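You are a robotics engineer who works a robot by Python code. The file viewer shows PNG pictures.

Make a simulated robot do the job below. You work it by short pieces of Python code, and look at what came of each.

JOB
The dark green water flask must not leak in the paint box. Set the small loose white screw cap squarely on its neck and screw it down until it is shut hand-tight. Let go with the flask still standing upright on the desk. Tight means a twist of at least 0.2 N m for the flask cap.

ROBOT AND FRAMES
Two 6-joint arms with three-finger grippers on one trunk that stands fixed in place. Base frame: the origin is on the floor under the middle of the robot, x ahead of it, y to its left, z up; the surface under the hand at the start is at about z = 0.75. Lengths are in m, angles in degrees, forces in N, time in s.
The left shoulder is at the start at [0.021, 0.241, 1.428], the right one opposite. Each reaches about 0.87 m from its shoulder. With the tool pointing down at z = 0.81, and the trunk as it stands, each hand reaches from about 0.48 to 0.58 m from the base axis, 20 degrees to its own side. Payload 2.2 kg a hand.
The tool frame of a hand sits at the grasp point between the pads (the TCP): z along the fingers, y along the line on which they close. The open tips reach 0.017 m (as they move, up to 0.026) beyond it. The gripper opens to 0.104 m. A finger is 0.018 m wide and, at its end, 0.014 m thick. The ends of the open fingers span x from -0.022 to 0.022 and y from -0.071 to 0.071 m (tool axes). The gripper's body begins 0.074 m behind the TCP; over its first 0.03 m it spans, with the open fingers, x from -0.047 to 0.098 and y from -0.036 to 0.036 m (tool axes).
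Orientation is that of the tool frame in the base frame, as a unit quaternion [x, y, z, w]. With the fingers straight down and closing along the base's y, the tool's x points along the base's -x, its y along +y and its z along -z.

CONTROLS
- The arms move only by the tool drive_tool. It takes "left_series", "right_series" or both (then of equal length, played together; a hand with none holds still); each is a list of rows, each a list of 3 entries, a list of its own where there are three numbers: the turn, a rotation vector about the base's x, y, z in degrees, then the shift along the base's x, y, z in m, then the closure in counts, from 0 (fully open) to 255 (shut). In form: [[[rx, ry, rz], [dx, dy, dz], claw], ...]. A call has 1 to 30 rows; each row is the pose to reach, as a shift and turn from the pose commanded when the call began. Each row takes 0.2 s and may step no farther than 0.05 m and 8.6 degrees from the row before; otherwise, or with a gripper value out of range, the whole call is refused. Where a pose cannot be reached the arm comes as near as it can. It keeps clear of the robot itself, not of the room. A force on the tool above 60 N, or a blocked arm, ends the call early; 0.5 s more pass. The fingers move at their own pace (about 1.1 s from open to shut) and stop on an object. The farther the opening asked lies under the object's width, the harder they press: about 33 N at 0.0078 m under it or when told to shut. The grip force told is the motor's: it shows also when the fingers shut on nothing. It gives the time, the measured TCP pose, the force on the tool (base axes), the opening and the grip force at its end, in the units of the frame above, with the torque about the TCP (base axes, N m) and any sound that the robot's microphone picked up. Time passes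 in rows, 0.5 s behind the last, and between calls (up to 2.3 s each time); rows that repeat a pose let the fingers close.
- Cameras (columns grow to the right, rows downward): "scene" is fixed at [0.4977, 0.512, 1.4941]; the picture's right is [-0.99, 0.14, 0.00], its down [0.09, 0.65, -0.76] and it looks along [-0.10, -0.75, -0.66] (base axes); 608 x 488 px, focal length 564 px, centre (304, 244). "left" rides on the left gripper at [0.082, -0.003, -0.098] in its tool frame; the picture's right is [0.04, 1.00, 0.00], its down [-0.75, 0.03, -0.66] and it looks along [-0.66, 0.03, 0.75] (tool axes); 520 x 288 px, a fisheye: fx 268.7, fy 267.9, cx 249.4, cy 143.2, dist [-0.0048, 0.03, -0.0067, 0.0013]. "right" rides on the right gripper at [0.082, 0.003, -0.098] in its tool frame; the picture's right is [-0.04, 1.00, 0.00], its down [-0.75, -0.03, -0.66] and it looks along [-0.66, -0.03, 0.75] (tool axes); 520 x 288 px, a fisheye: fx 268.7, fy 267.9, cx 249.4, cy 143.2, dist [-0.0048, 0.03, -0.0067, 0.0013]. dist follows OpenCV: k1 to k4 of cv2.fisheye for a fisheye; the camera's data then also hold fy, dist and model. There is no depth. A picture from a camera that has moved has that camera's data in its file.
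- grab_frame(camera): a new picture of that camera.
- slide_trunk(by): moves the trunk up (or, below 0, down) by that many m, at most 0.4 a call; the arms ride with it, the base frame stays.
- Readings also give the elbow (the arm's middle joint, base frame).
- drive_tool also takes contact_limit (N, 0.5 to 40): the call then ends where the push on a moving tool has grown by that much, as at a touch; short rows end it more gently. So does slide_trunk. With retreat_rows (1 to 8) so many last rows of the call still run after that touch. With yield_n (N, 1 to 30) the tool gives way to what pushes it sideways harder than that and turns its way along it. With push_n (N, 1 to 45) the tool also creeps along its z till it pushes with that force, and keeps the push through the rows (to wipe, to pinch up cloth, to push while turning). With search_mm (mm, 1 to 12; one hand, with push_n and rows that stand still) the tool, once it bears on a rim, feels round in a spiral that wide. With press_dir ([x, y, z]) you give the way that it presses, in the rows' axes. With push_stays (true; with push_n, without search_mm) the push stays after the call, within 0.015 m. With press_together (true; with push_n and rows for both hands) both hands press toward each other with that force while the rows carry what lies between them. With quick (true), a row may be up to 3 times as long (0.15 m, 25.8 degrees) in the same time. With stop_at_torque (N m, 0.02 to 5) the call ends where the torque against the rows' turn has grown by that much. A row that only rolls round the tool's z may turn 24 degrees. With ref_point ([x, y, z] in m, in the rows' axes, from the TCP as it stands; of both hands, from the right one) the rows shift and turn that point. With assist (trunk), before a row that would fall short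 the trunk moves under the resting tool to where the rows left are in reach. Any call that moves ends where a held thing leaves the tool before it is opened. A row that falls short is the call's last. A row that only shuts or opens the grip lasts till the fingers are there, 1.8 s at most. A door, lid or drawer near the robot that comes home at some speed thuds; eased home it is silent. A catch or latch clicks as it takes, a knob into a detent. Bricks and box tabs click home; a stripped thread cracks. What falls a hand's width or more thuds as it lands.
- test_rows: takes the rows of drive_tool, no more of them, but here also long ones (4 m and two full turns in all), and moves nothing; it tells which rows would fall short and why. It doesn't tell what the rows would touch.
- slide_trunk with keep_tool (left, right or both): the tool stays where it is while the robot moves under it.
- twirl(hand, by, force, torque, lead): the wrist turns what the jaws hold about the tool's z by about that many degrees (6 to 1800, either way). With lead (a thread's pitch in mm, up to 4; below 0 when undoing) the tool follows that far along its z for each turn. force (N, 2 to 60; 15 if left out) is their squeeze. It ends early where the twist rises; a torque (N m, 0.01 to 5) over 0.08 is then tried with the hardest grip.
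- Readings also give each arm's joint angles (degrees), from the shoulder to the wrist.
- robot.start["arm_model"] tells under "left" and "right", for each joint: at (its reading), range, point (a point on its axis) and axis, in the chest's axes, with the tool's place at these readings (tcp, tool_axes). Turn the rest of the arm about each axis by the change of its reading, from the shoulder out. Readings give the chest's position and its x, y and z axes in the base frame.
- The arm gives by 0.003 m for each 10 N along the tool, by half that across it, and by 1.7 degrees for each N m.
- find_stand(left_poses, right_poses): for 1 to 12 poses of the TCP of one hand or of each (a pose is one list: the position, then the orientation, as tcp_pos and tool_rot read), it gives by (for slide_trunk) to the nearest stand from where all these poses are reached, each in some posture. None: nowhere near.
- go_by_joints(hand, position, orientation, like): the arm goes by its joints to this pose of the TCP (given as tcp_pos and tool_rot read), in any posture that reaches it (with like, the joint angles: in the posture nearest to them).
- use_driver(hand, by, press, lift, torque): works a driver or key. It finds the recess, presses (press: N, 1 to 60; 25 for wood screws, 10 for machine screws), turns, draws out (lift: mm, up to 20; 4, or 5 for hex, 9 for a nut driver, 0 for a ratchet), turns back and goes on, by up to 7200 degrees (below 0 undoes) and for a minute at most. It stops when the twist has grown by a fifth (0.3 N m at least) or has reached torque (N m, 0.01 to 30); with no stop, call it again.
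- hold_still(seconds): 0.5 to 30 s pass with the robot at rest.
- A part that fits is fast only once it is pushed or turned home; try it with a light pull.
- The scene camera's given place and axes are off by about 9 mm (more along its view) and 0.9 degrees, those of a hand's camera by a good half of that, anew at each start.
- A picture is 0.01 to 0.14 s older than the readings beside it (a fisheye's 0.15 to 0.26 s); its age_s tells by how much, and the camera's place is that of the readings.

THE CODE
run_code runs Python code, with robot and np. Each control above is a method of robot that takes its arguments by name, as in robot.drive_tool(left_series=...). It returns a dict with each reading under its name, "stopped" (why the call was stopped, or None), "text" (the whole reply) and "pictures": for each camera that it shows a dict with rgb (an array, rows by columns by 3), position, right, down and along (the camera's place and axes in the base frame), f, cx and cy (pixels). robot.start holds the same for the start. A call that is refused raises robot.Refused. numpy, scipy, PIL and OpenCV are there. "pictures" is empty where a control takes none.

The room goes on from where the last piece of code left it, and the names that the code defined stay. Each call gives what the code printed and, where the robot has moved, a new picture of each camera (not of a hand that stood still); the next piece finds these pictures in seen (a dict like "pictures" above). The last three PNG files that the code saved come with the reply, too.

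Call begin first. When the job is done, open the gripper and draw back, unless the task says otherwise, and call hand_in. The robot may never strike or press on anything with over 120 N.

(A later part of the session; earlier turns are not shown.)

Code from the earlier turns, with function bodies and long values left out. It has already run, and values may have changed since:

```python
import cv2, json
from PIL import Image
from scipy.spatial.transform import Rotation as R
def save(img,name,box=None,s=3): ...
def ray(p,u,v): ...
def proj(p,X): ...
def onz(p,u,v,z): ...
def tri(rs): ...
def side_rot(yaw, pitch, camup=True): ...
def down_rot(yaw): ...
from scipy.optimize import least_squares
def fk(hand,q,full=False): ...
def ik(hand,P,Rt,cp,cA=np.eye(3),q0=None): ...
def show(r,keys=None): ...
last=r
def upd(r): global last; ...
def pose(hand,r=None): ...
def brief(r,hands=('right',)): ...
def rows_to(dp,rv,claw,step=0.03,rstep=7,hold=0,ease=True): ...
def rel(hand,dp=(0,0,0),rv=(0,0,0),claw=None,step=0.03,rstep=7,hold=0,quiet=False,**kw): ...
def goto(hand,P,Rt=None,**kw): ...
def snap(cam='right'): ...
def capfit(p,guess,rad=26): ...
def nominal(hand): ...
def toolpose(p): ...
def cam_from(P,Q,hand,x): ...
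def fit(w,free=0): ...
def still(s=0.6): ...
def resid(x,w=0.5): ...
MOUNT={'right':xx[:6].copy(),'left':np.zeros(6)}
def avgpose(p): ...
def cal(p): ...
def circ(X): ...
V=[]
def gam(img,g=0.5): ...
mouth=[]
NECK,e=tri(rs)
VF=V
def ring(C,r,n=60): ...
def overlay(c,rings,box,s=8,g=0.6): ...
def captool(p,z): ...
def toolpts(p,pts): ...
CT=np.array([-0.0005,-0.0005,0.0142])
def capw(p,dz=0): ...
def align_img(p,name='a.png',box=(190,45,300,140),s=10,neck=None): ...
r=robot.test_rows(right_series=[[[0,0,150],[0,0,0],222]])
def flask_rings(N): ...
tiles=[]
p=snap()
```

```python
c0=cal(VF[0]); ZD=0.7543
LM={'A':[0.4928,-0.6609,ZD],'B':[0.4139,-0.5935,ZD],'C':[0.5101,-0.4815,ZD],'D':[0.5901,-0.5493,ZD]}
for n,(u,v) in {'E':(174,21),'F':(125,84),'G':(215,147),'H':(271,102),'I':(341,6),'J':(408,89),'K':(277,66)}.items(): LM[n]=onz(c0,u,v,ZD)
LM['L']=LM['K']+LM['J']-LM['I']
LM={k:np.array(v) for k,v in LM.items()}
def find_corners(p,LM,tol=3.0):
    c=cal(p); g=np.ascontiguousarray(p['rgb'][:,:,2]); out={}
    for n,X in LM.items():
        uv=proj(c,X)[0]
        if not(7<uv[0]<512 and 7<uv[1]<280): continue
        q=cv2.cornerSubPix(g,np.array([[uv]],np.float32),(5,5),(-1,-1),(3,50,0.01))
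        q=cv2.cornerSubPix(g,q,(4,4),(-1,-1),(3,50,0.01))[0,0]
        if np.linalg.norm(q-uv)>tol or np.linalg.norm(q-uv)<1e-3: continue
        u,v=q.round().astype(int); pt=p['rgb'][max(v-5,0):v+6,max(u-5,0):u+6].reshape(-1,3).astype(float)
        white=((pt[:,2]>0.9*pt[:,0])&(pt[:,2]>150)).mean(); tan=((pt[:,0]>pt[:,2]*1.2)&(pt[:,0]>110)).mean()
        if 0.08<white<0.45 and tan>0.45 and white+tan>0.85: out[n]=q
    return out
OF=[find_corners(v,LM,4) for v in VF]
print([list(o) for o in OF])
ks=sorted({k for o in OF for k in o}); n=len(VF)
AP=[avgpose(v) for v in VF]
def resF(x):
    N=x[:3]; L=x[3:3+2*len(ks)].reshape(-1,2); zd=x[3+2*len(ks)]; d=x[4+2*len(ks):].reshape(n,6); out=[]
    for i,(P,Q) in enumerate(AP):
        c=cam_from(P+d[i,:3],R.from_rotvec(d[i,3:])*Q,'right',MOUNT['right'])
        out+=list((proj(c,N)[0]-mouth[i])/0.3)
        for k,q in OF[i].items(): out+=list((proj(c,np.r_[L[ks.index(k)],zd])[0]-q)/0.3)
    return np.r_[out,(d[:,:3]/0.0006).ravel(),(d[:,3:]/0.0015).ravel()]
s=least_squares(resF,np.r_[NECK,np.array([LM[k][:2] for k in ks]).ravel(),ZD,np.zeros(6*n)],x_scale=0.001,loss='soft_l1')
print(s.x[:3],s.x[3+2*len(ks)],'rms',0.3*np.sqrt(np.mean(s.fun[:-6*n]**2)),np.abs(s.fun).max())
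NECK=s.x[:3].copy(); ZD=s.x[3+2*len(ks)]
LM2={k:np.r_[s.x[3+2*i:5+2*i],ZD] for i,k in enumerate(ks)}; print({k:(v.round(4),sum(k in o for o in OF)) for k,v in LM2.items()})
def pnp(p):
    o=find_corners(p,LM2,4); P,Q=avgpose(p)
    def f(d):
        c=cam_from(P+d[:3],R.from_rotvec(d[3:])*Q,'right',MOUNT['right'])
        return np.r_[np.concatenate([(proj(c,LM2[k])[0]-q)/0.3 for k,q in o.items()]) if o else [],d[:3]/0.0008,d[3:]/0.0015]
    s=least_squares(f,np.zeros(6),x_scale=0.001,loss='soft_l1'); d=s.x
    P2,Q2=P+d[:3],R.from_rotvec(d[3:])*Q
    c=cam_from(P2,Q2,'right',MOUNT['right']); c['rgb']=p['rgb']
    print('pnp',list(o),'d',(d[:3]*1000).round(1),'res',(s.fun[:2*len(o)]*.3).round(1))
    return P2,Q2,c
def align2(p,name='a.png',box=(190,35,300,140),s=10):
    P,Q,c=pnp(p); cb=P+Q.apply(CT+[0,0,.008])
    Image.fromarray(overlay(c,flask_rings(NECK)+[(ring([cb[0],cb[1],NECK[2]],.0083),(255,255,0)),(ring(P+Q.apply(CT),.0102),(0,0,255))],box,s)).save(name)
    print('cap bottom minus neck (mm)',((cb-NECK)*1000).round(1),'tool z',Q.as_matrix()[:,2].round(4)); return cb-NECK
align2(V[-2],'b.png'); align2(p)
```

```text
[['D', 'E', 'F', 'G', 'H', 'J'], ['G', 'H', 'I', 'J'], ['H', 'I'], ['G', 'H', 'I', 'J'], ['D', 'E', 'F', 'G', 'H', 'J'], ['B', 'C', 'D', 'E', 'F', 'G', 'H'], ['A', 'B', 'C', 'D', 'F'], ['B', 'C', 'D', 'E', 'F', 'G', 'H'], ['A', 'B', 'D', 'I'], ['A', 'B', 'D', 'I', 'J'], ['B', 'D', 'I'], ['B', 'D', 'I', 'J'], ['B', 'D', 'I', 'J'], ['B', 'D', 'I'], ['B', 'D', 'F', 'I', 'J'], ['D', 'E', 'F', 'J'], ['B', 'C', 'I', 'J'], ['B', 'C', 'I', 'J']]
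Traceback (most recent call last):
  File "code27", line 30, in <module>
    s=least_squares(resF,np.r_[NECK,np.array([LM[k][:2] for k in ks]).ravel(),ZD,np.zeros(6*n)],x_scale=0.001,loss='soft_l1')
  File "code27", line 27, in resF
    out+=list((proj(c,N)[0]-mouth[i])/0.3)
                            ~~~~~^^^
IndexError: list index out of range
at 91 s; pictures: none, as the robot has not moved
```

```python
VF=list(V[:8]); OF=OF[:8]; n=8; AP=AP[:8]; ks=sorted({k for o in OF for k in o})
s=least_squares(resF,np.r_[NECK,np.array([LM[k][:2] for k in ks]).ravel(),ZD,np.zeros(6*n)],x_scale=0.001,loss='soft_l1')
print(s.x[:3],s.x[3+2*len(ks)],'rms',0.3*np.sqrt(np.mean(s.fun[:-6*n]**2)),np.abs(s.fun).max())
NECK=s.x[:3].copy(); ZD=s.x[3+2*len(ks)]
LM2={k:np.r_[s.x[3+2*i:5+2*i],ZD] for i,k in enumerate(ks)}; print({k:(v.round(4),sum(k in o for o in OF)) for k,v in LM2.items()})
def pnp(p):
    o=find_corners(p,LM2,4); P,Q=avgpose(p)
    def f(d):
        c=cam_from(P+d[:3],R.from_rotvec(d[3:])*Q,'right',MOUNT['right'])
        return np.r_[np.concatenate([(proj(c,LM2[k])[0]-q)/0.3 for k,q in o.items()]) if o else [],d[:3]/0.0008,d[3:]/0.0015]
    s=least_squares(f,np.zeros(6),x_scale=0.001,loss='soft_l1'); d=s.x
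    P2,Q2=P+d[:3],R.from_rotvec(d[3:])*Q
    c=cam_from(P2,Q2,'right',MOUNT['right']); c['rgb']=p['rgb']
    print('pnp',list(o),'d',(d[:3]*1000).round(1),'res',(s.fun[:2*len(o)]*.3).round(1))
    return P2,Q2,c
def align2(p,name='a.png',box=(190,35,300,140),s=10):
    P,Q,c=pnp(p); cb=P+Q.apply(CT+[0,0,.008])
    Image.fromarray(overlay(c,flask_rings(NECK)+[(ring([cb[0],cb[1],NECK[2]],.0083),(255,255,0)),(ring(P+Q.apply(CT),.0102),(0,0,255))],box,s)).save(name)
    print('cap bottom minus neck (mm)',((cb-NECK)*1000).round(1),'tool z',Q.as_matrix()[:,2].round(4)); return cb-NECK
align2(V[-2],'b.png'); align2(V[-1])
```

```text
[ 0.57831013 -0.398169    0.8791835 ] 0.7546293089360788 rms 0.13294441672555865 1.575633846183823
{'A': (array([ 0.4964, -0.6618,  0.7546]), 1), 'B': (array([ 0.4172, -0.5942,  0.7546]), 3), 'C': (array([ 0.5128, -0.4826,  0.7546]), 3), 'D': (array([ 0.592 , -0.5507,  0.7546]), 5), 'E': (array([ 0.5618, -0.477 ,  0.7546]), 4), 'F': (array([ 0.6322, -0.5541,  0.7546]), 5), 'G': (array([ 0.7409, -0.4546,  0.7546]), 6), 'H': (array([ 0.6705, -0.3777,  0.7546]), 7), 'I': (array([ 0.5513, -0.3056,  0.7546]), 3), 'J': (array([ 0.6507, -0.197 ,  0.7546]), 4)}
pnp ['B', 'C', 'I', 'J'] d [-0.9  0.  -0.4] res [-0.1  0.1 -0.1 -0.   0.3  0.1 -0.  -0.1]
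cap bottom minus neck (mm) [-1.8  0.3 19.5] tool z [-4.0e-04 -1.7e-03 -1.0e+00]
pnp ['B', 'C', 'I', 'J'] d [0.4 0.9 0.5] res [-0.   0.  -0.  -0.1  0.   0.3 -0.1 -0.1]
cap bottom minus neck (mm) [-1.4 -0.1 11.9] tool z [-2.0e-04 -1.4e-03 -1.0e+00]
at 91 s; pictures: b.png, a.png
```

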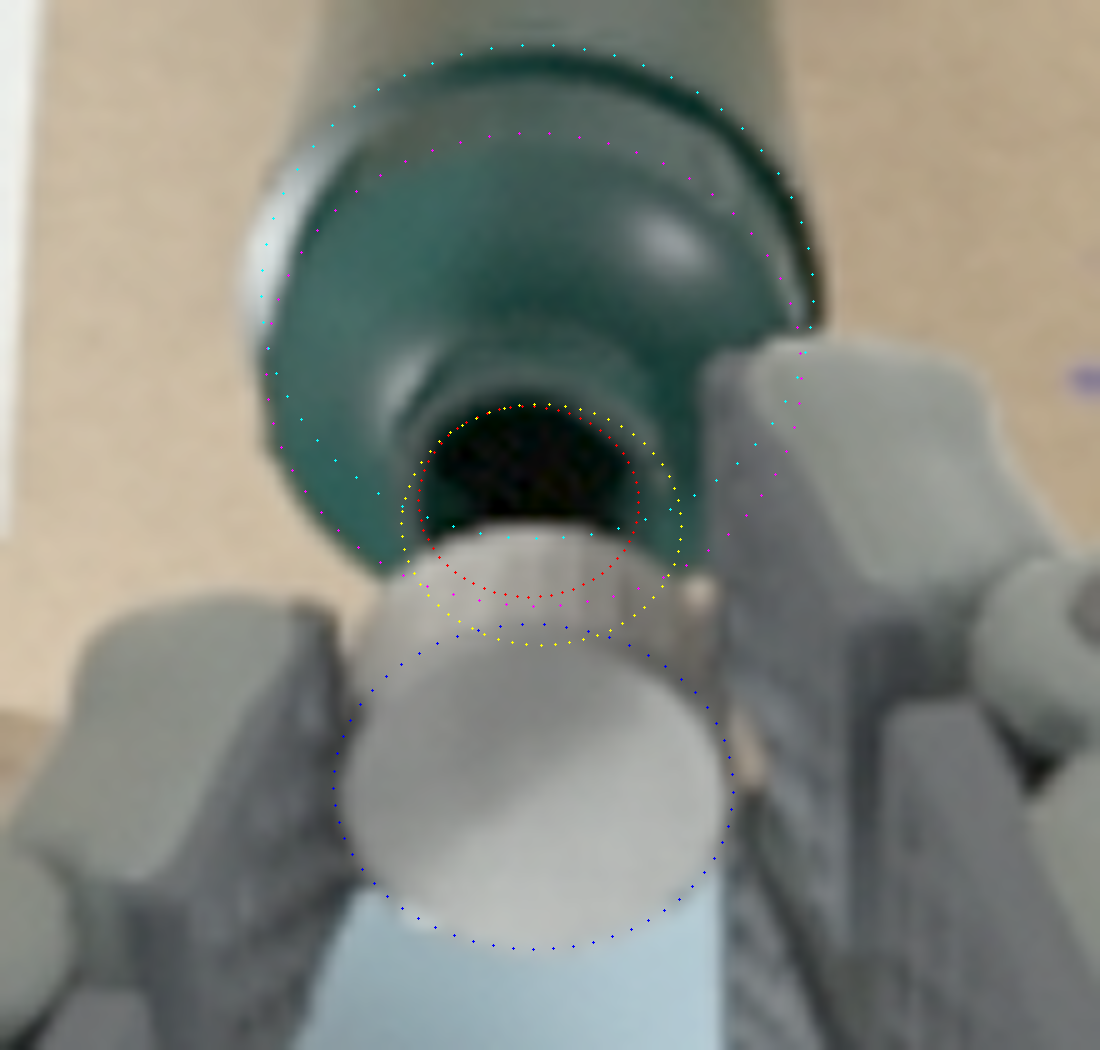

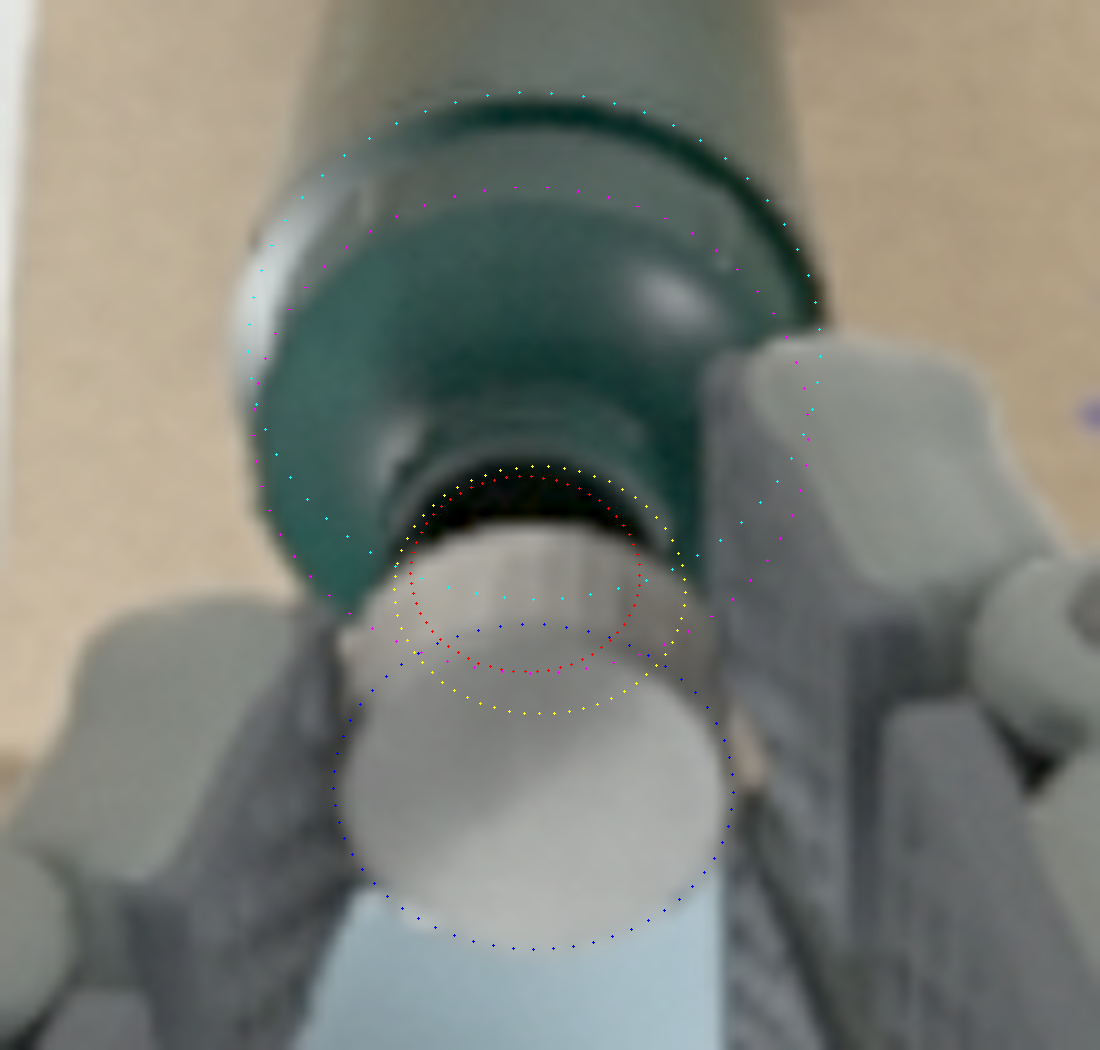

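```python
rel('right',(0.0018,-0.0001,-0.0075),step=0.002,hold=2); still(); p=snap(); align2(p)
```

```text
t=92.3 stopped=None
 right p=[ 0.5795 -0.3973  0.905 ] z=[-0.001 -0.002 -1.   ] x=[ 0.863 -0.506  0.001] F=[-0.3, -0.4, -0.4] M=[0.03, 0.02, -0.01] w=0.0208 gf=22.5 q=[42.7, 16.5, 0.0, 54.9, 12.2, -97.8, -159.1]
  | right joints allow a turn about the tool's z of: [330.0, -10.0]
pnp ['B', 'C', 'E', 'I', 'J'] d [-0.6 -0.3 -0.1] res [-0.1  0.  -0.2  0.1  0.4 -0.1 -0.   0.1  0.  -0.1]
cap bottom minus neck (mm) [1.1 0.2 2.7] tool z [-9.0e-04 -1.4e-03 -1.0e+00]
at 93 s; pictures: scene, right, a.png
```

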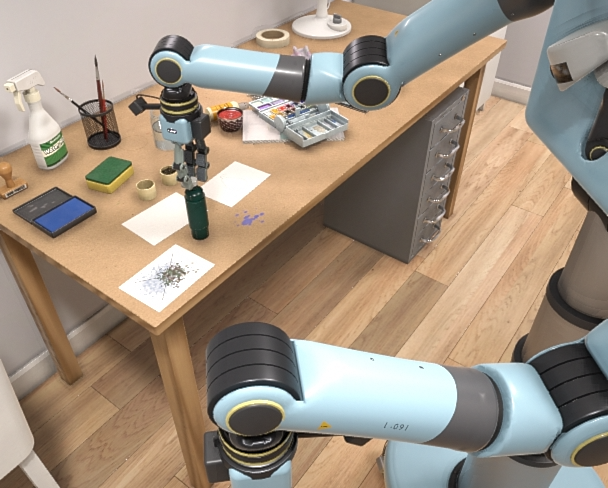

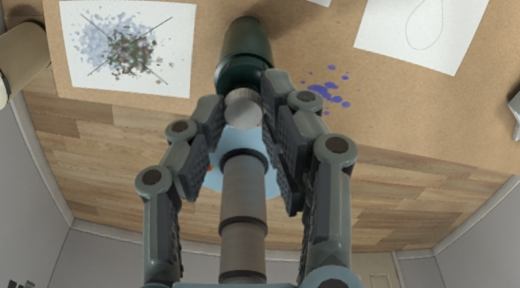

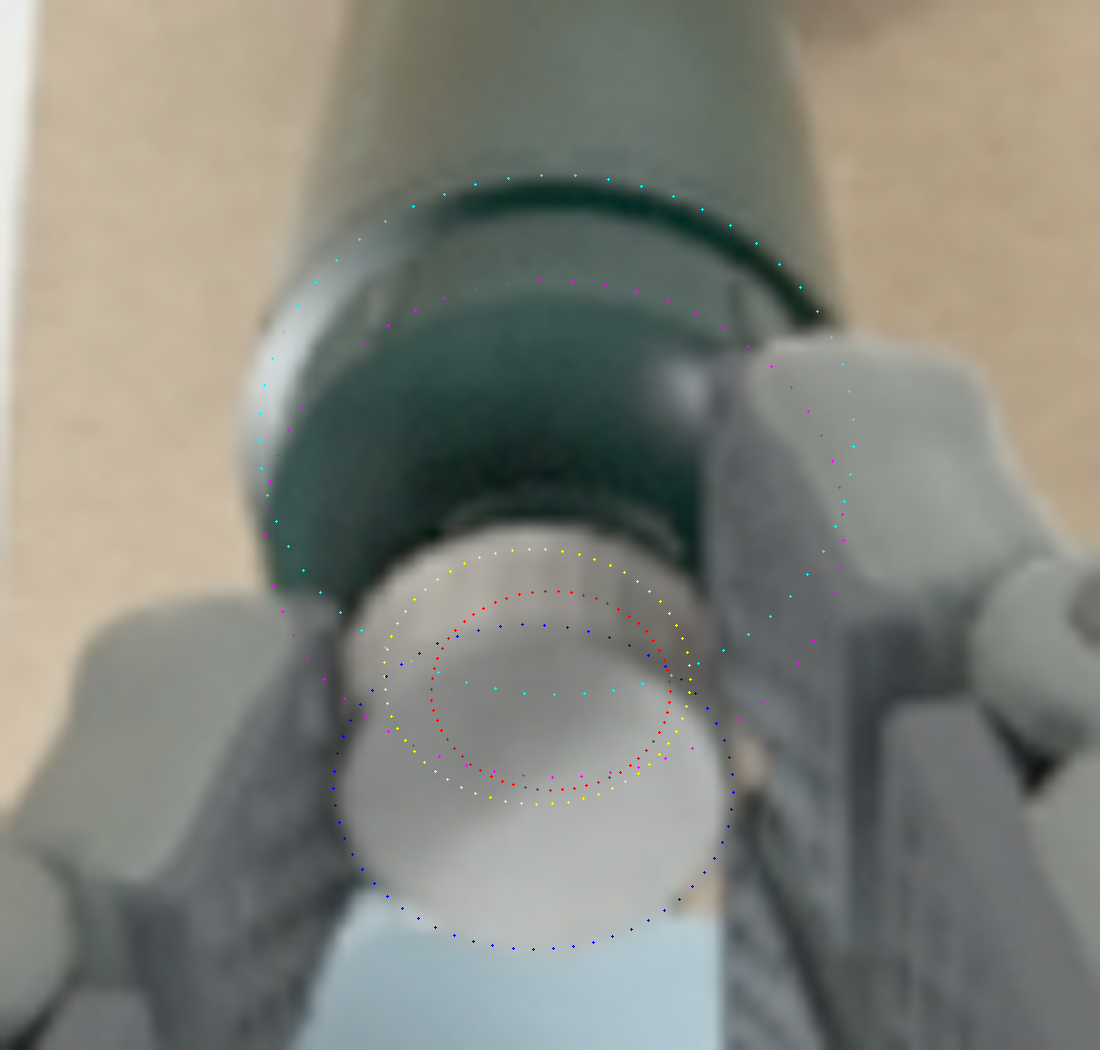

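```python
rel('right',(-0.0007,-0.0003,-0.0008),step=0.002,hold=2); still(); p=snap(); align2(p)
```

```text
t=93.5 stopped=None
 right p=[ 0.5791 -0.3981  0.9049] z=[-0.001 -0.002 -1.   ] x=[ 0.863 -0.506  0.001] F=[0.0, -0.7, -0.1] M=[-0.03, 0.01, 0.01] w=0.0208 gf=22.0 q=[42.6, 16.5, 0.0, 55.0, 12.2, -97.8, -159.0]
  | right joints allow a turn about the tool's z of: [330.0, -10.0]
pnp ['B', 'C', 'I', 'J'] d [-0.2  0.2 -1.1] res [-0.1  0.1 -0.1 -0.   0.2 -0.1 -0.   0. ]
cap bottom minus neck (mm) [0.5 0.2 2. ] tool z [-0.0014 -0.0013 -1.    ]
at 94 s; pictures: scene, a.png
```

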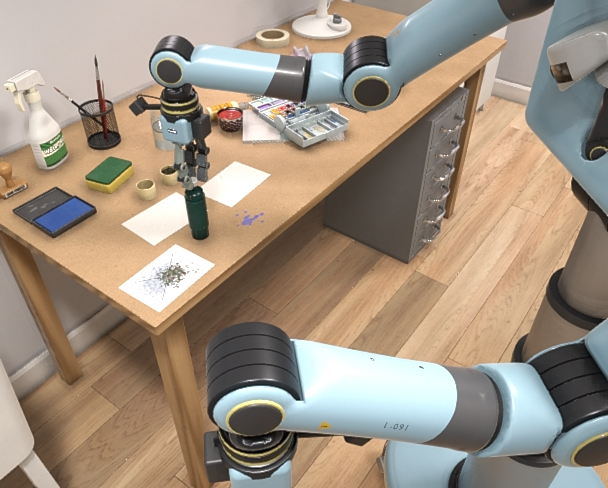

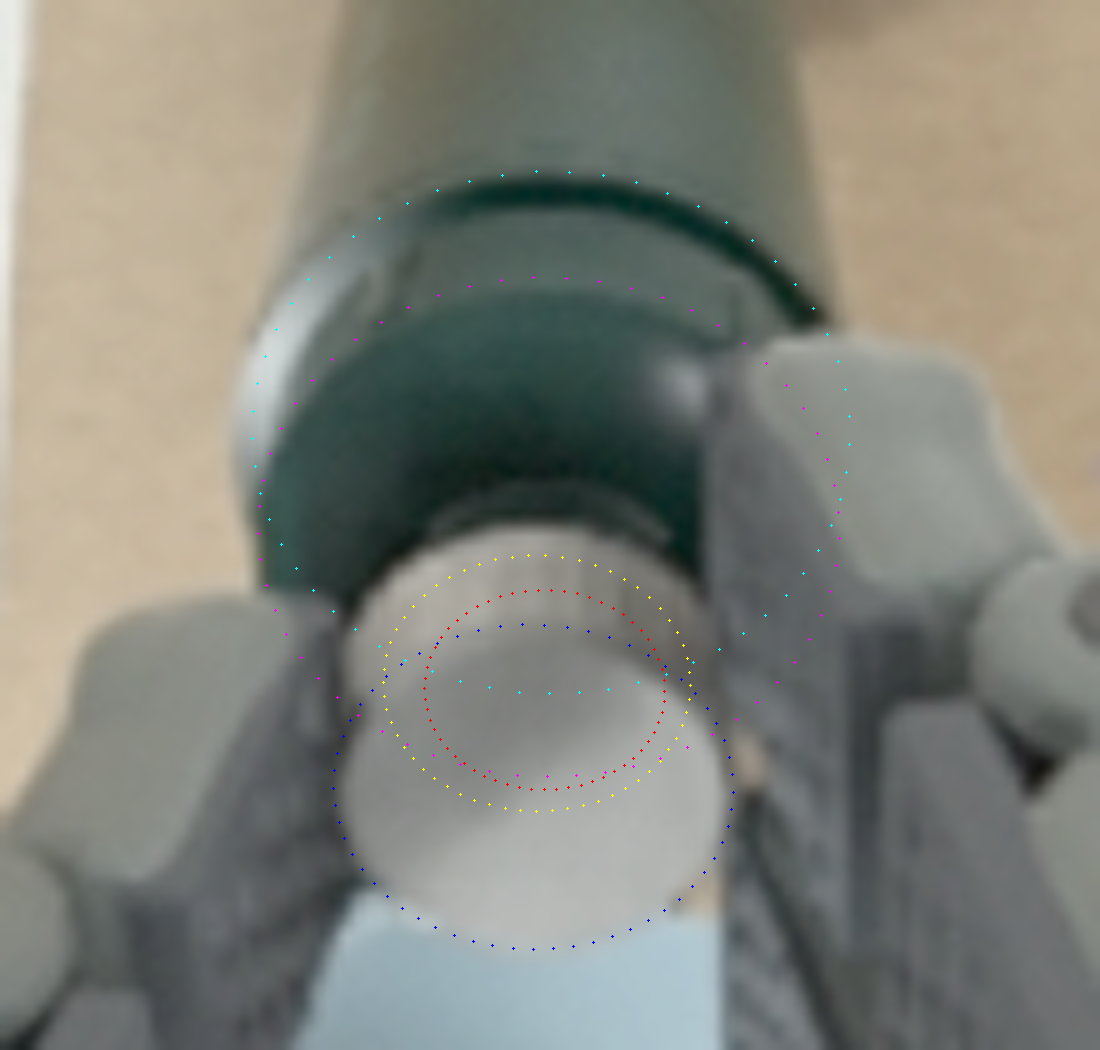

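```python
rel('right',(-0.0002,-0.0001,-0.010),step=0.0005,contact_limit=3); still(); brief(last); p=snap(); align2(p)
```

```text
t=96.6 stopped=stopped in row 10 (right hand): the force on the tool changed by as much as was asked; the commanded pose now lies on the row's line, as far along as the tool got
 right p=[ 0.5784 -0.3988  0.9017] z=[-0.001 -0.002 -1.   ] x=[ 0.863 -0.506  0.001] F=[0.8, -0.7, 1.3] M=[-0.04, 0.01, 0.03] w=0.0208 gf=22.9 q=[42.6, 16.5, 0.0, 54.5, 12.2, -97.4, -159.2]
  | right joints allow a turn about the tool's z of: [330.0, -10.0]
  | stopped in row 10 (right hand): the force on the tool changed by as much as was asked; the commanded pose now lies on the row's line, as far along as the tool got
t=97.2 stopped=None
 right p=[ 0.5784 -0.3987  0.9017] z=[-0.001 -0.002 -1.   ] x=[ 0.863 -0.506  0.001] F=[-0.7, -0.2, 1.9] M=[-0.02, 0.04, -0.03] w=0.0208 gf=22.6 q=[42.6, 16.5, 0.0, 54.5, 12.3, -97.4, -159.2]
pnp ['B', 'C', 'E', 'I', 'J'] d [-0.4 -0.2 -0.4] res [-0.1  0.1 -0.2 -0.1  0.2 -0.   0.2 -0.1 -0.1  0.1]
cap bottom minus neck (mm) [ 0.2 -0.6 -0.3] tool z [-9.0e-04 -1.4e-03 -1.0e+00]
at 97 s; pictures: scene, a.png
```

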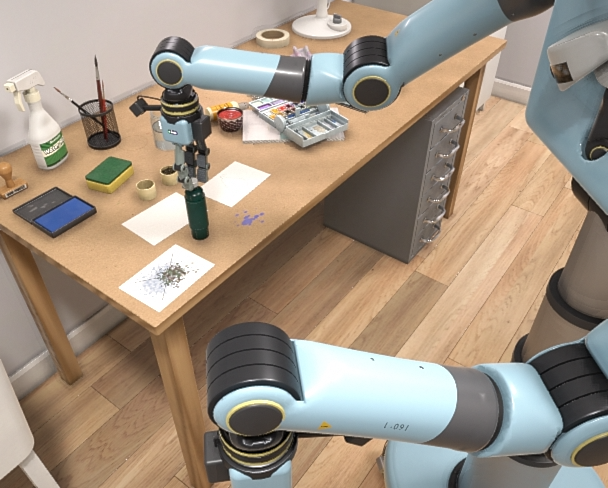

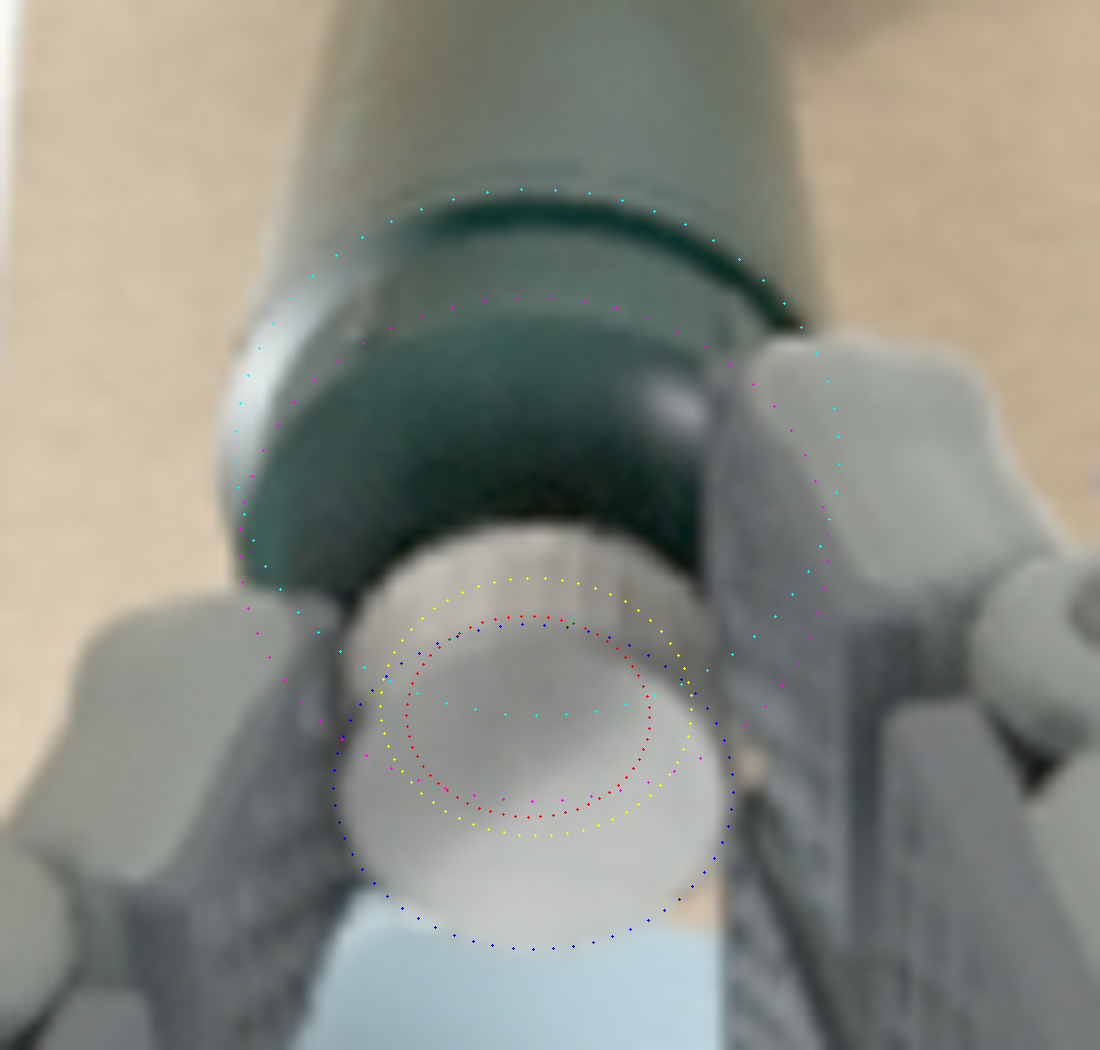

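```python
rel('right',(0,0,0.002),step=0.002,hold=1,quiet=True)
rel('right',(-0.0002,0.0007,0),hold=2,quiet=True); still(); p=snap(); align2(p,'b.png')
rel('right',(0,0,-0.008),step=0.0004,contact_limit=3); still(); brief(last); p=snap(); align2(p)
```

```text
pnp ['B', 'C', 'I', 'J'] d [ 0.9  0.1 -0.1] res [-0.  -0.  -0.  -0.1 -0.   0.1 -0.  -0. ]
cap bottom minus neck (mm) [-0.1 -0.4  1.6] tool z [-7.0e-04 -1.4e-03 -1.0e+00]
t=103.7 stopped=stopped in row 20 (right hand): the force on the tool changed by as much as was asked; the commanded pose now lies on the row's line, as far along as the tool got
 right p=[ 0.579  -0.3977  0.8962] z=[-0.001 -0.002 -1.   ] x=[ 0.863 -0.506  0.001] F=[0.6, -0.1, 1.2] M=[0.0, -0.04, 0.03] w=0.0208 gf=22.7 q=[42.5, 16.4, 0.0, 54.0, 12.1, -96.6, -159.2]
  | right joints allow a turn about the tool's z of: [330.0, -10.0]
  | stopped in row 20 (right hand): the force on the tool changed by as much as was asked; the commanded pose now lies on the row's line, as far along as the tool got
t=104.3 stopped=None
 right p=[ 0.5789 -0.3977  0.8962] z=[-0.001 -0.002 -1.   ] x=[ 0.863 -0.506  0.001] F=[0.8, -0.1, 1.3] M=[0.04, -0.01, 0.02] w=0.0208 gf=22.3 q=[42.5, 16.4, 0.0, 54.0, 12.2, -96.6, -159.2]
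pnp ['B', 'C', 'E', 'I', 'J'] d [-0.5 -0.4  0.5] res [-0.1  0.1 -0.2  0.   0.2 -0.1  0.2  0.2 -0.2 -0.2]
cap bottom minus neck (mm) [ 0.1 -0.1 -4.9] tool z [-5.e-04 -1.e-03 -1.e+00]
at 104 s; pictures: scene, right, b.png, a.png
```

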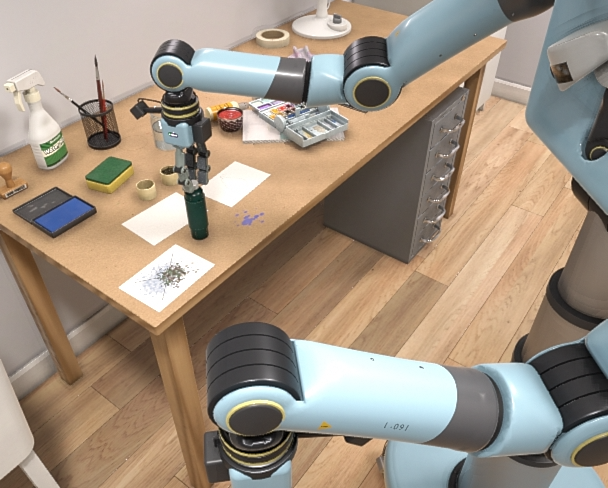

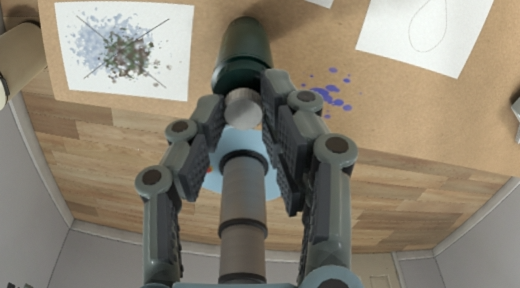

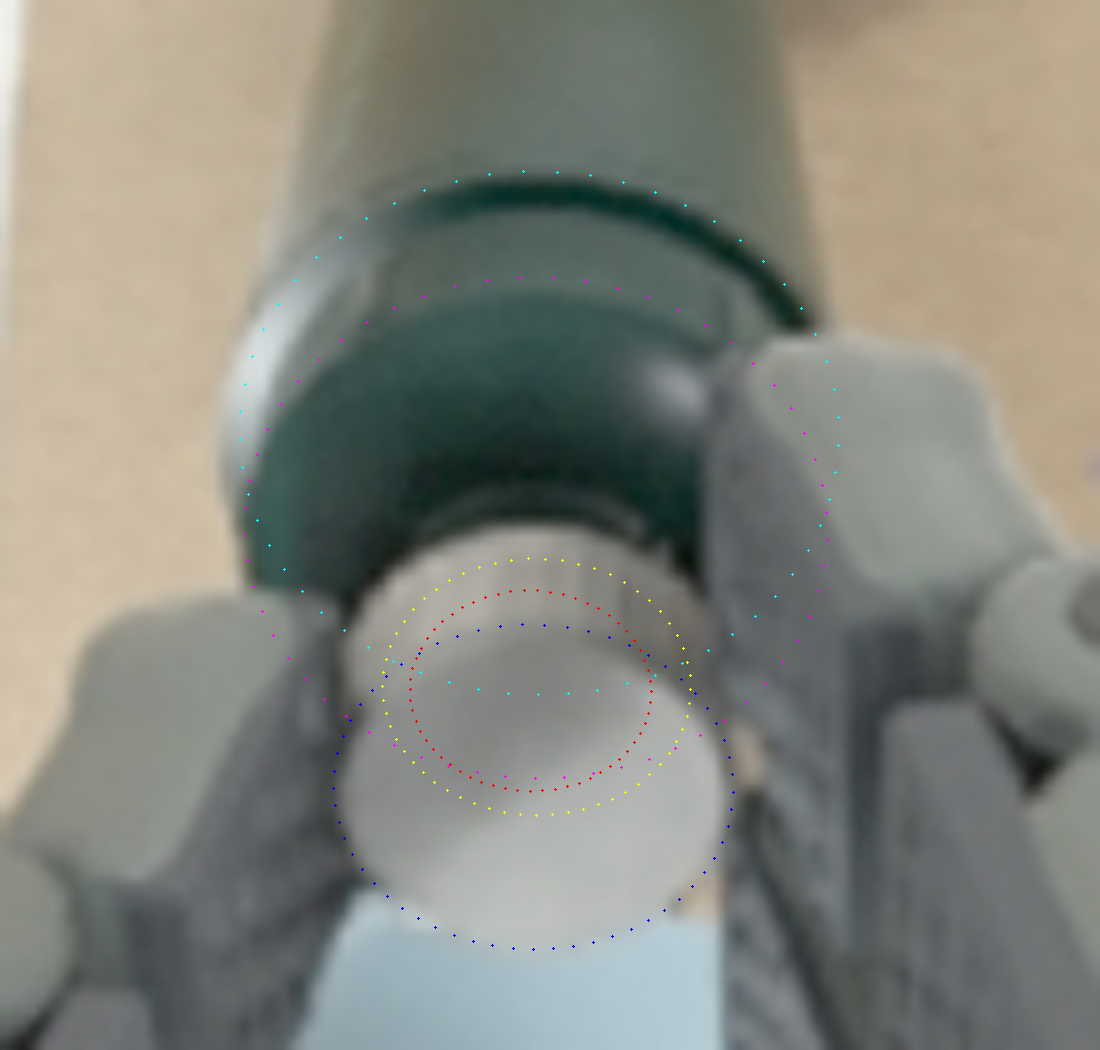

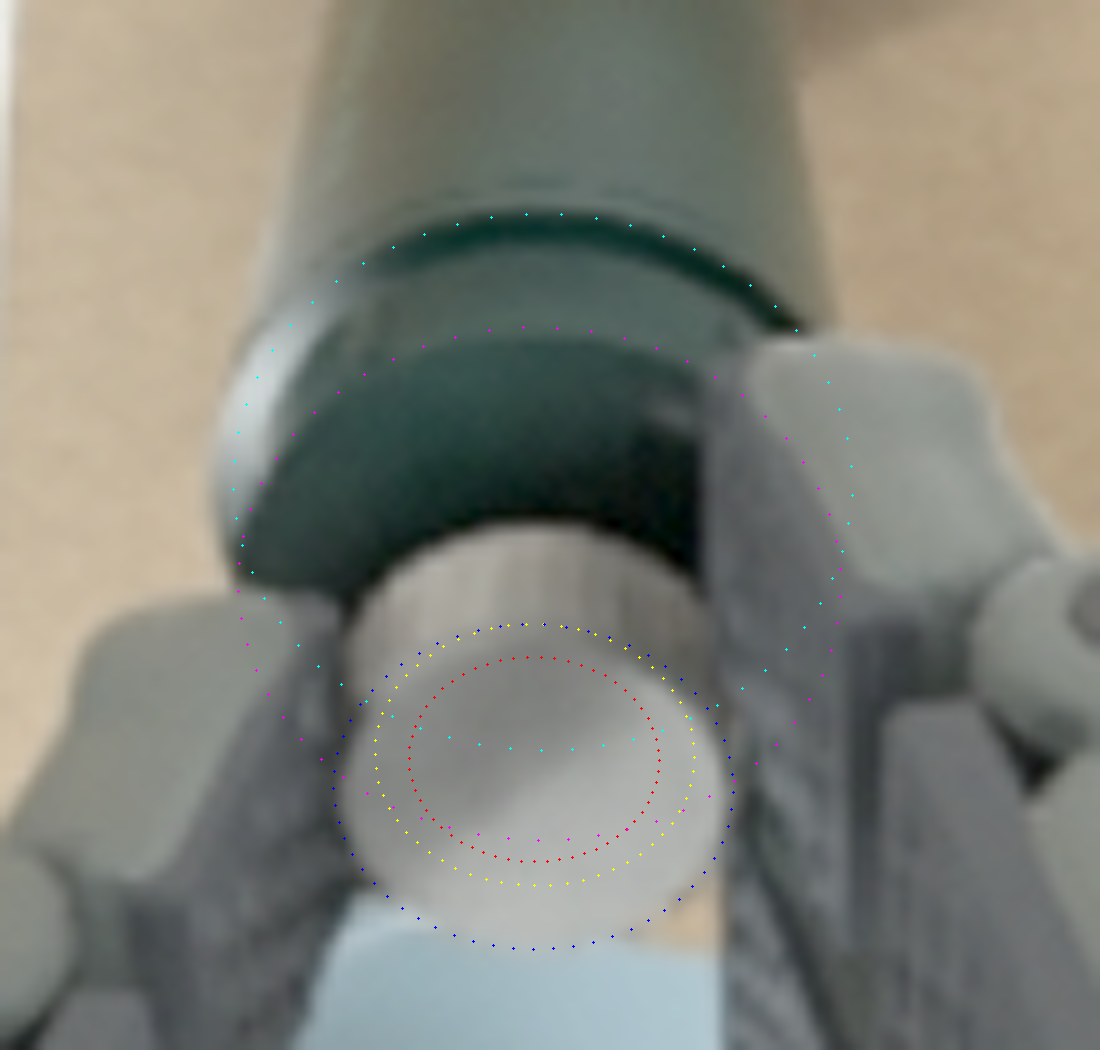

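```python
rel('right',claw=240,hold=1)
def turn(deg,push,stop,rstep=6,hold=2):
    P,Q=pose('right'); ref=Q.apply(CT+[0,0,.004])
    kw=dict(ref_point=list(map(float,ref)))
    if push: kw['push_n']=push
    if stop: kw['stop_at_torque']=stop
    return rel('right',(0,0,0),(0,0,-deg),rstep=rstep,hold=hold,**kw)
turn(45,7,0.15); still(); brief(last); p=snap(); align2(p)
```

```text
t=105.0 stopped=None
 right p=[ 0.5768 -0.3979  0.8973] z=[ 0. -0. -1.] x=[ 0.863 -0.506  0.   ] F=[0.7, 0.3, 1.6] M=[0.07, 0.01, 0.0] w=0.0208 gf=32.7 q=[42.4, 16.5, 0.0, 54.1, 12.3, -96.6, -159.2]
  | right joints allow a turn about the tool's z of: [330.0, -10.0]
t=107.2 stopped=None
 right p=[ 0.5765 -0.3977  0.8968] z=[ 0.002 -0.001 -1.   ] x=[ 0.254 -0.967  0.002] F=[0.5, 0.0, 6.0] M=[0.0, 0.04, 0.03] w=0.0208 gf=31.4 q=[42.3, 16.4, 0.0, 54.1, 12.2, -96.5, -114.4]
  | right joints allow a turn about the tool's z of: [280.0, -50.0]
t=107.8 stopped=None
 right p=[ 0.5766 -0.3978  0.8968] z=[ 0.002 -0.001 -1.   ] x=[ 0.254 -0.967  0.002] F=[1.0, 0.1, 7.5] M=[0.02, -0.01, 0.03] w=0.0208 gf=32.3 q=[42.3, 16.5, 0.0, 54.1, 12.2, -96.5, -114.4]
pnp ['H'] d [ 0.6 -0.3  0.1] res [-0.1 -0. ]
cap bottom minus neck (mm) [-0.3 -0.7 -5.5] tool z [ 0.0019 -0.002  -1.    ]
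at 108 s; pictures: scene, right, a.png
```

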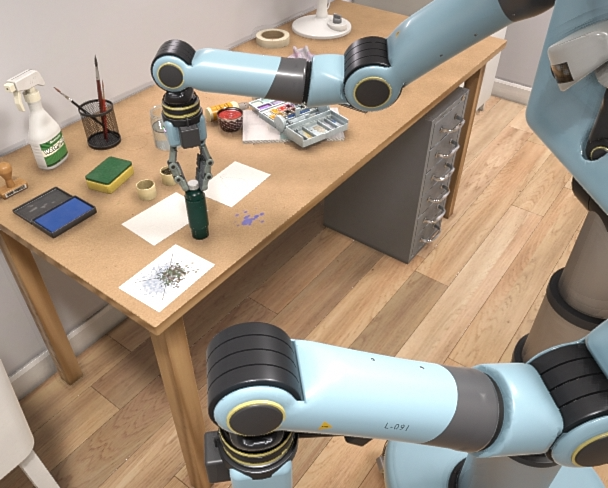

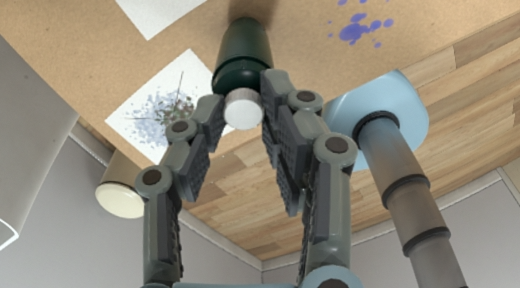

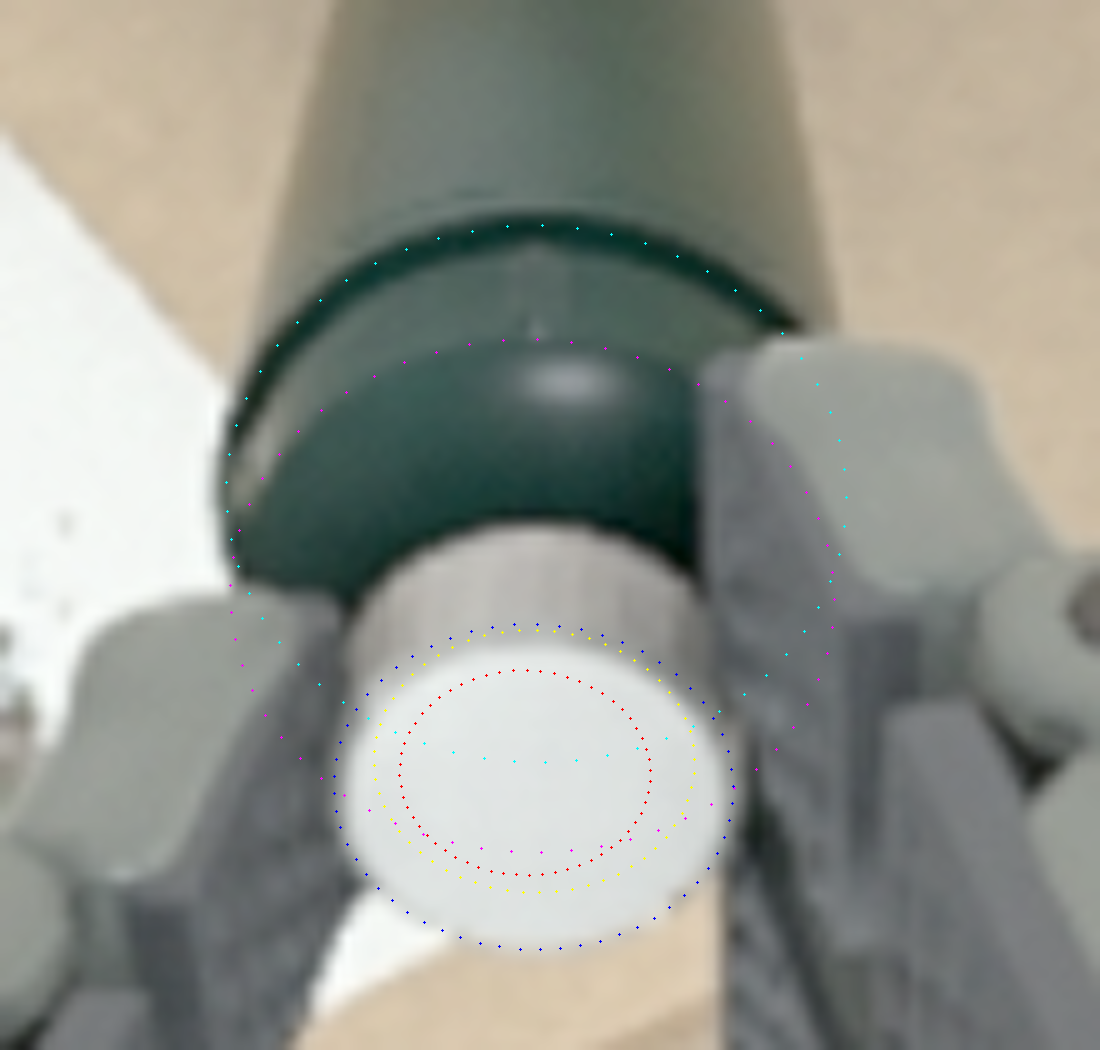

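```python
def lines(p):
    a=p['rgb'][:,240:248].astype(float).mean(1); r_=a[:,0]; 
    yy=np.arange(48,70); w=r_[48:70]; i=int(np.argmin(w[:17])); lo,hi=max(i-3,0),i+4
    base=min(w[lo],w[hi-1]); ww=np.clip(base-w[lo:hi],0,None); y1=(yy[lo:hi]*ww).sum()/max(ww.sum(),1e-6)
    g=np.diff(r_[80:94]); j=int(np.argmax(g)); gg=np.clip(g[max(j-2,0):j+3],0,None); y2=80.5+(np.arange(max(j-2,0),j+3)[:len(gg)]*gg).sum()/gg.sum()
    return round(y1,2),round(y2,2)
for v in V[-6:]: print(lines(v))
tot=45; TS=[V[-2],V[-1]]
for k in range(5):
    r=turn(45,7,0.15); tot+=45; still(); p=snap(); TS.append(p); print(tot,lines(p),last['right_contact_force'],last['right_moment'])
    if r['stopped']: break
Image.fromarray(np.hstack([cv2.resize(gam(t['rgb'][5:135,210:280],.6),None,fx=3.2,fy=3.2,interpolation=cv2.INTER_CUBIC) for t in TS])).save('a.png')
```

```text
(np.float64(54.33), np.float64(87.35))
(np.float64(53.99), np.float64(87.35))
(np.float64(56.15), np.float64(87.3))
(np.float64(54.14), np.float64(87.36))
(np.float64(57.65), np.float64(87.34))
(np.float64(57.54), np.float64(87.37))
t=110.1 stopped=None
 right p=[ 0.5777 -0.3982  0.8964] z=[ 0.002  0.001 -1.   ] x=[-0.506 -0.862 -0.002] F=[0.3, -0.4, 6.6] M=[-0.03, -0.03, 0.02] w=0.0208 gf=32.4 q=[42.3, 16.5, 0.0, 54.1, 12.4, -96.4, -69.3]
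  | right joints allow a turn about the tool's z of: [240.0, -100.0]
90 (np.float64(58.04), np.float64(87.39)) [0.5, -0.7, 5.9] [-0.05, -0.03, 0.03]
t=112.9 stopped=None
 right p=[ 0.5773 -0.3978  0.8961] z=[ 0.004 -0.001 -1.   ] x=[-0.967 -0.254 -0.004] F=[0.9, -1.7, 7.1] M=[-0.07, 0.0, 0.03] w=0.0208 gf=32.4 q=[42.1, 16.5, 0.0, 54.4, 12.4, -96.4, -24.3]
  | right joints allow a turn about the tool's z of: [190.0, -140.0]
135 (np.float64(58.43), np.float64(87.43)) [0.0, -0.6, 7.3] [-0.06, -0.02, 0.02]
t=115.7 stopped=None
 right p=[ 0.5775 -0.3969  0.895 ] z=[ 0.004 -0.001 -1.   ] x=[-0.864  0.504 -0.004] F=[-0.6, -0.6, 7.1] M=[-0.12, 0.09, 0.02] w=0.0208 gf=32.0 q=[42.2, 16.4, 0.0, 54.2, 12.4, -96.3, 20.6]
  | right joints allow a turn about the tool's z of: [150.0, -190.0]
180 (np.float64(59.3), np.float64(87.46)) [-1.4, -1.1, 6.4] [-0.1, 0.05, 0.01]
t=118.5 stopped=None
 right p=[ 0.5778 -0.3976  0.8962] z=[ 0.  0. -1.] x=[-0.253  0.968  0.   ] F=[-1.0, -0.6, 7.4] M=[-0.02, 0.07, 0.01] w=0.0208 gf=31.9 q=[42.6, 16.2, 0.0, 53.4, 11.9, -96.2, 65.7]
  | right joints allow a turn about the tool's z of: [100.0, -230.0]
225 (np.float64(59.06), np.float64(87.5)) [-1.0, -0.7, 6.9] [-0.03, 0.12, 0.02]
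t=121.3 stopped=None
 right p=[ 0.578  -0.3977  0.8958] z=[-0.001  0.002 -1.   ] x=[0.504 0.864 0.001] F=[-1.6, 0.6, 7.1] M=[0.04, 0.06, 0.0] w=0.0208 gf=31.7 q=[42.6, 16.3, 0.0, 53.3, 12.2, -96.1, 110.5]
  | right joints allow a turn about the tool's z of: [60.0, -280.0]
270 (np.float64(58.94), np.float64(87.46)) [-1.4, 0.2, 6.2] [0.0, 0.08, 0.01]
at 122 s; pictures: scene, right, a.png
```

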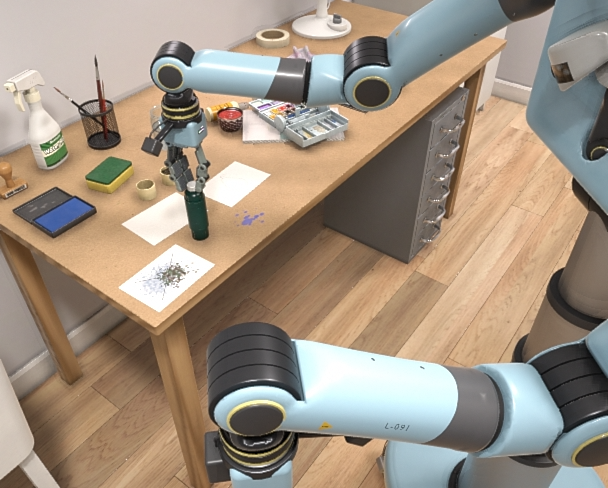

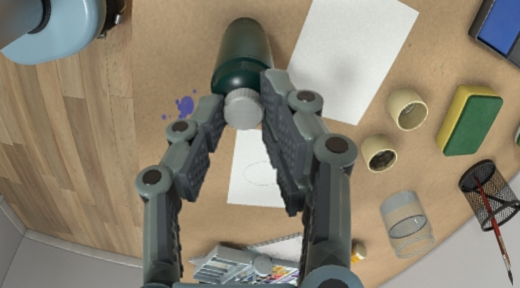

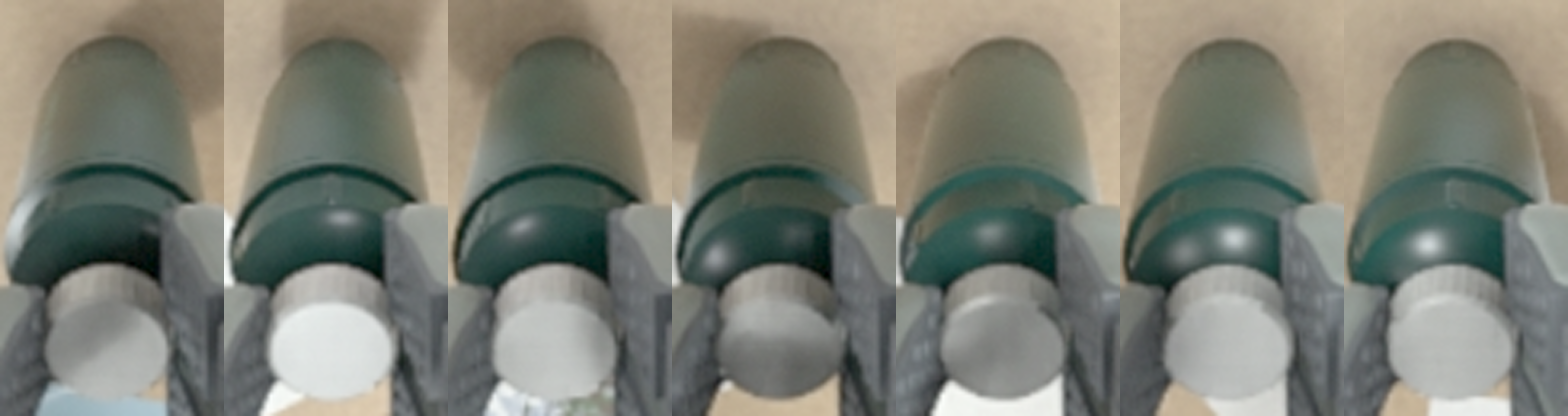

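```python
for k in range(2):
    r=turn(26,15,0.25,rstep=4,hold=1); tot+=26; still(1.0); p=snap(); TS.append(p); print(tot,lines(p),last['right_contact_force'],last['right_moment'])
    if r['stopped']: break
save(gam(p['rgb'],0.6),'a.png',(190,5,300,140),8)
```

```text
t=123.7 stopped=None
 right p=[ 0.5787 -0.3981  0.8948] z=[ 0.001 -0.002 -1.   ] x=[ 0.829  0.559 -0.001] F=[-1.7, 0.9, 14.4] M=[0.1, 0.12, 0.02] w=0.0208 gf=32.3 q=[42.7, 16.3, 0.0, 53.0, 12.2, -95.7, 136.3]
  | right joints allow a turn about the tool's z of: [30.0, -300.0]
296 (np.float64(59.3), np.float64(87.44)) [-0.8, -0.2, 13.8] [0.05, 0.14, 0.03]
t=126.8 stopped=None
 right p=[ 0.5783 -0.3979  0.8946] z=[ 0.004 -0.004 -1.   ] x=[0.991 0.134 0.004] F=[-1.6, 1.5, 15.4] M=[0.03, 0.07, 0.02] w=0.0208 gf=32.4 q=[42.5, 16.3, 0.0, 53.3, 12.1, -95.8, 162.7]
  | right joints allow a turn about the tool's z of: [10.0, -330.0]
322 (np.float64(59.79), np.float64(87.48)) [-1.2, 1.1, 14.4] [0.08, 0.07, 0.04]
at 128 s; pictures: scene, right, a.png
```

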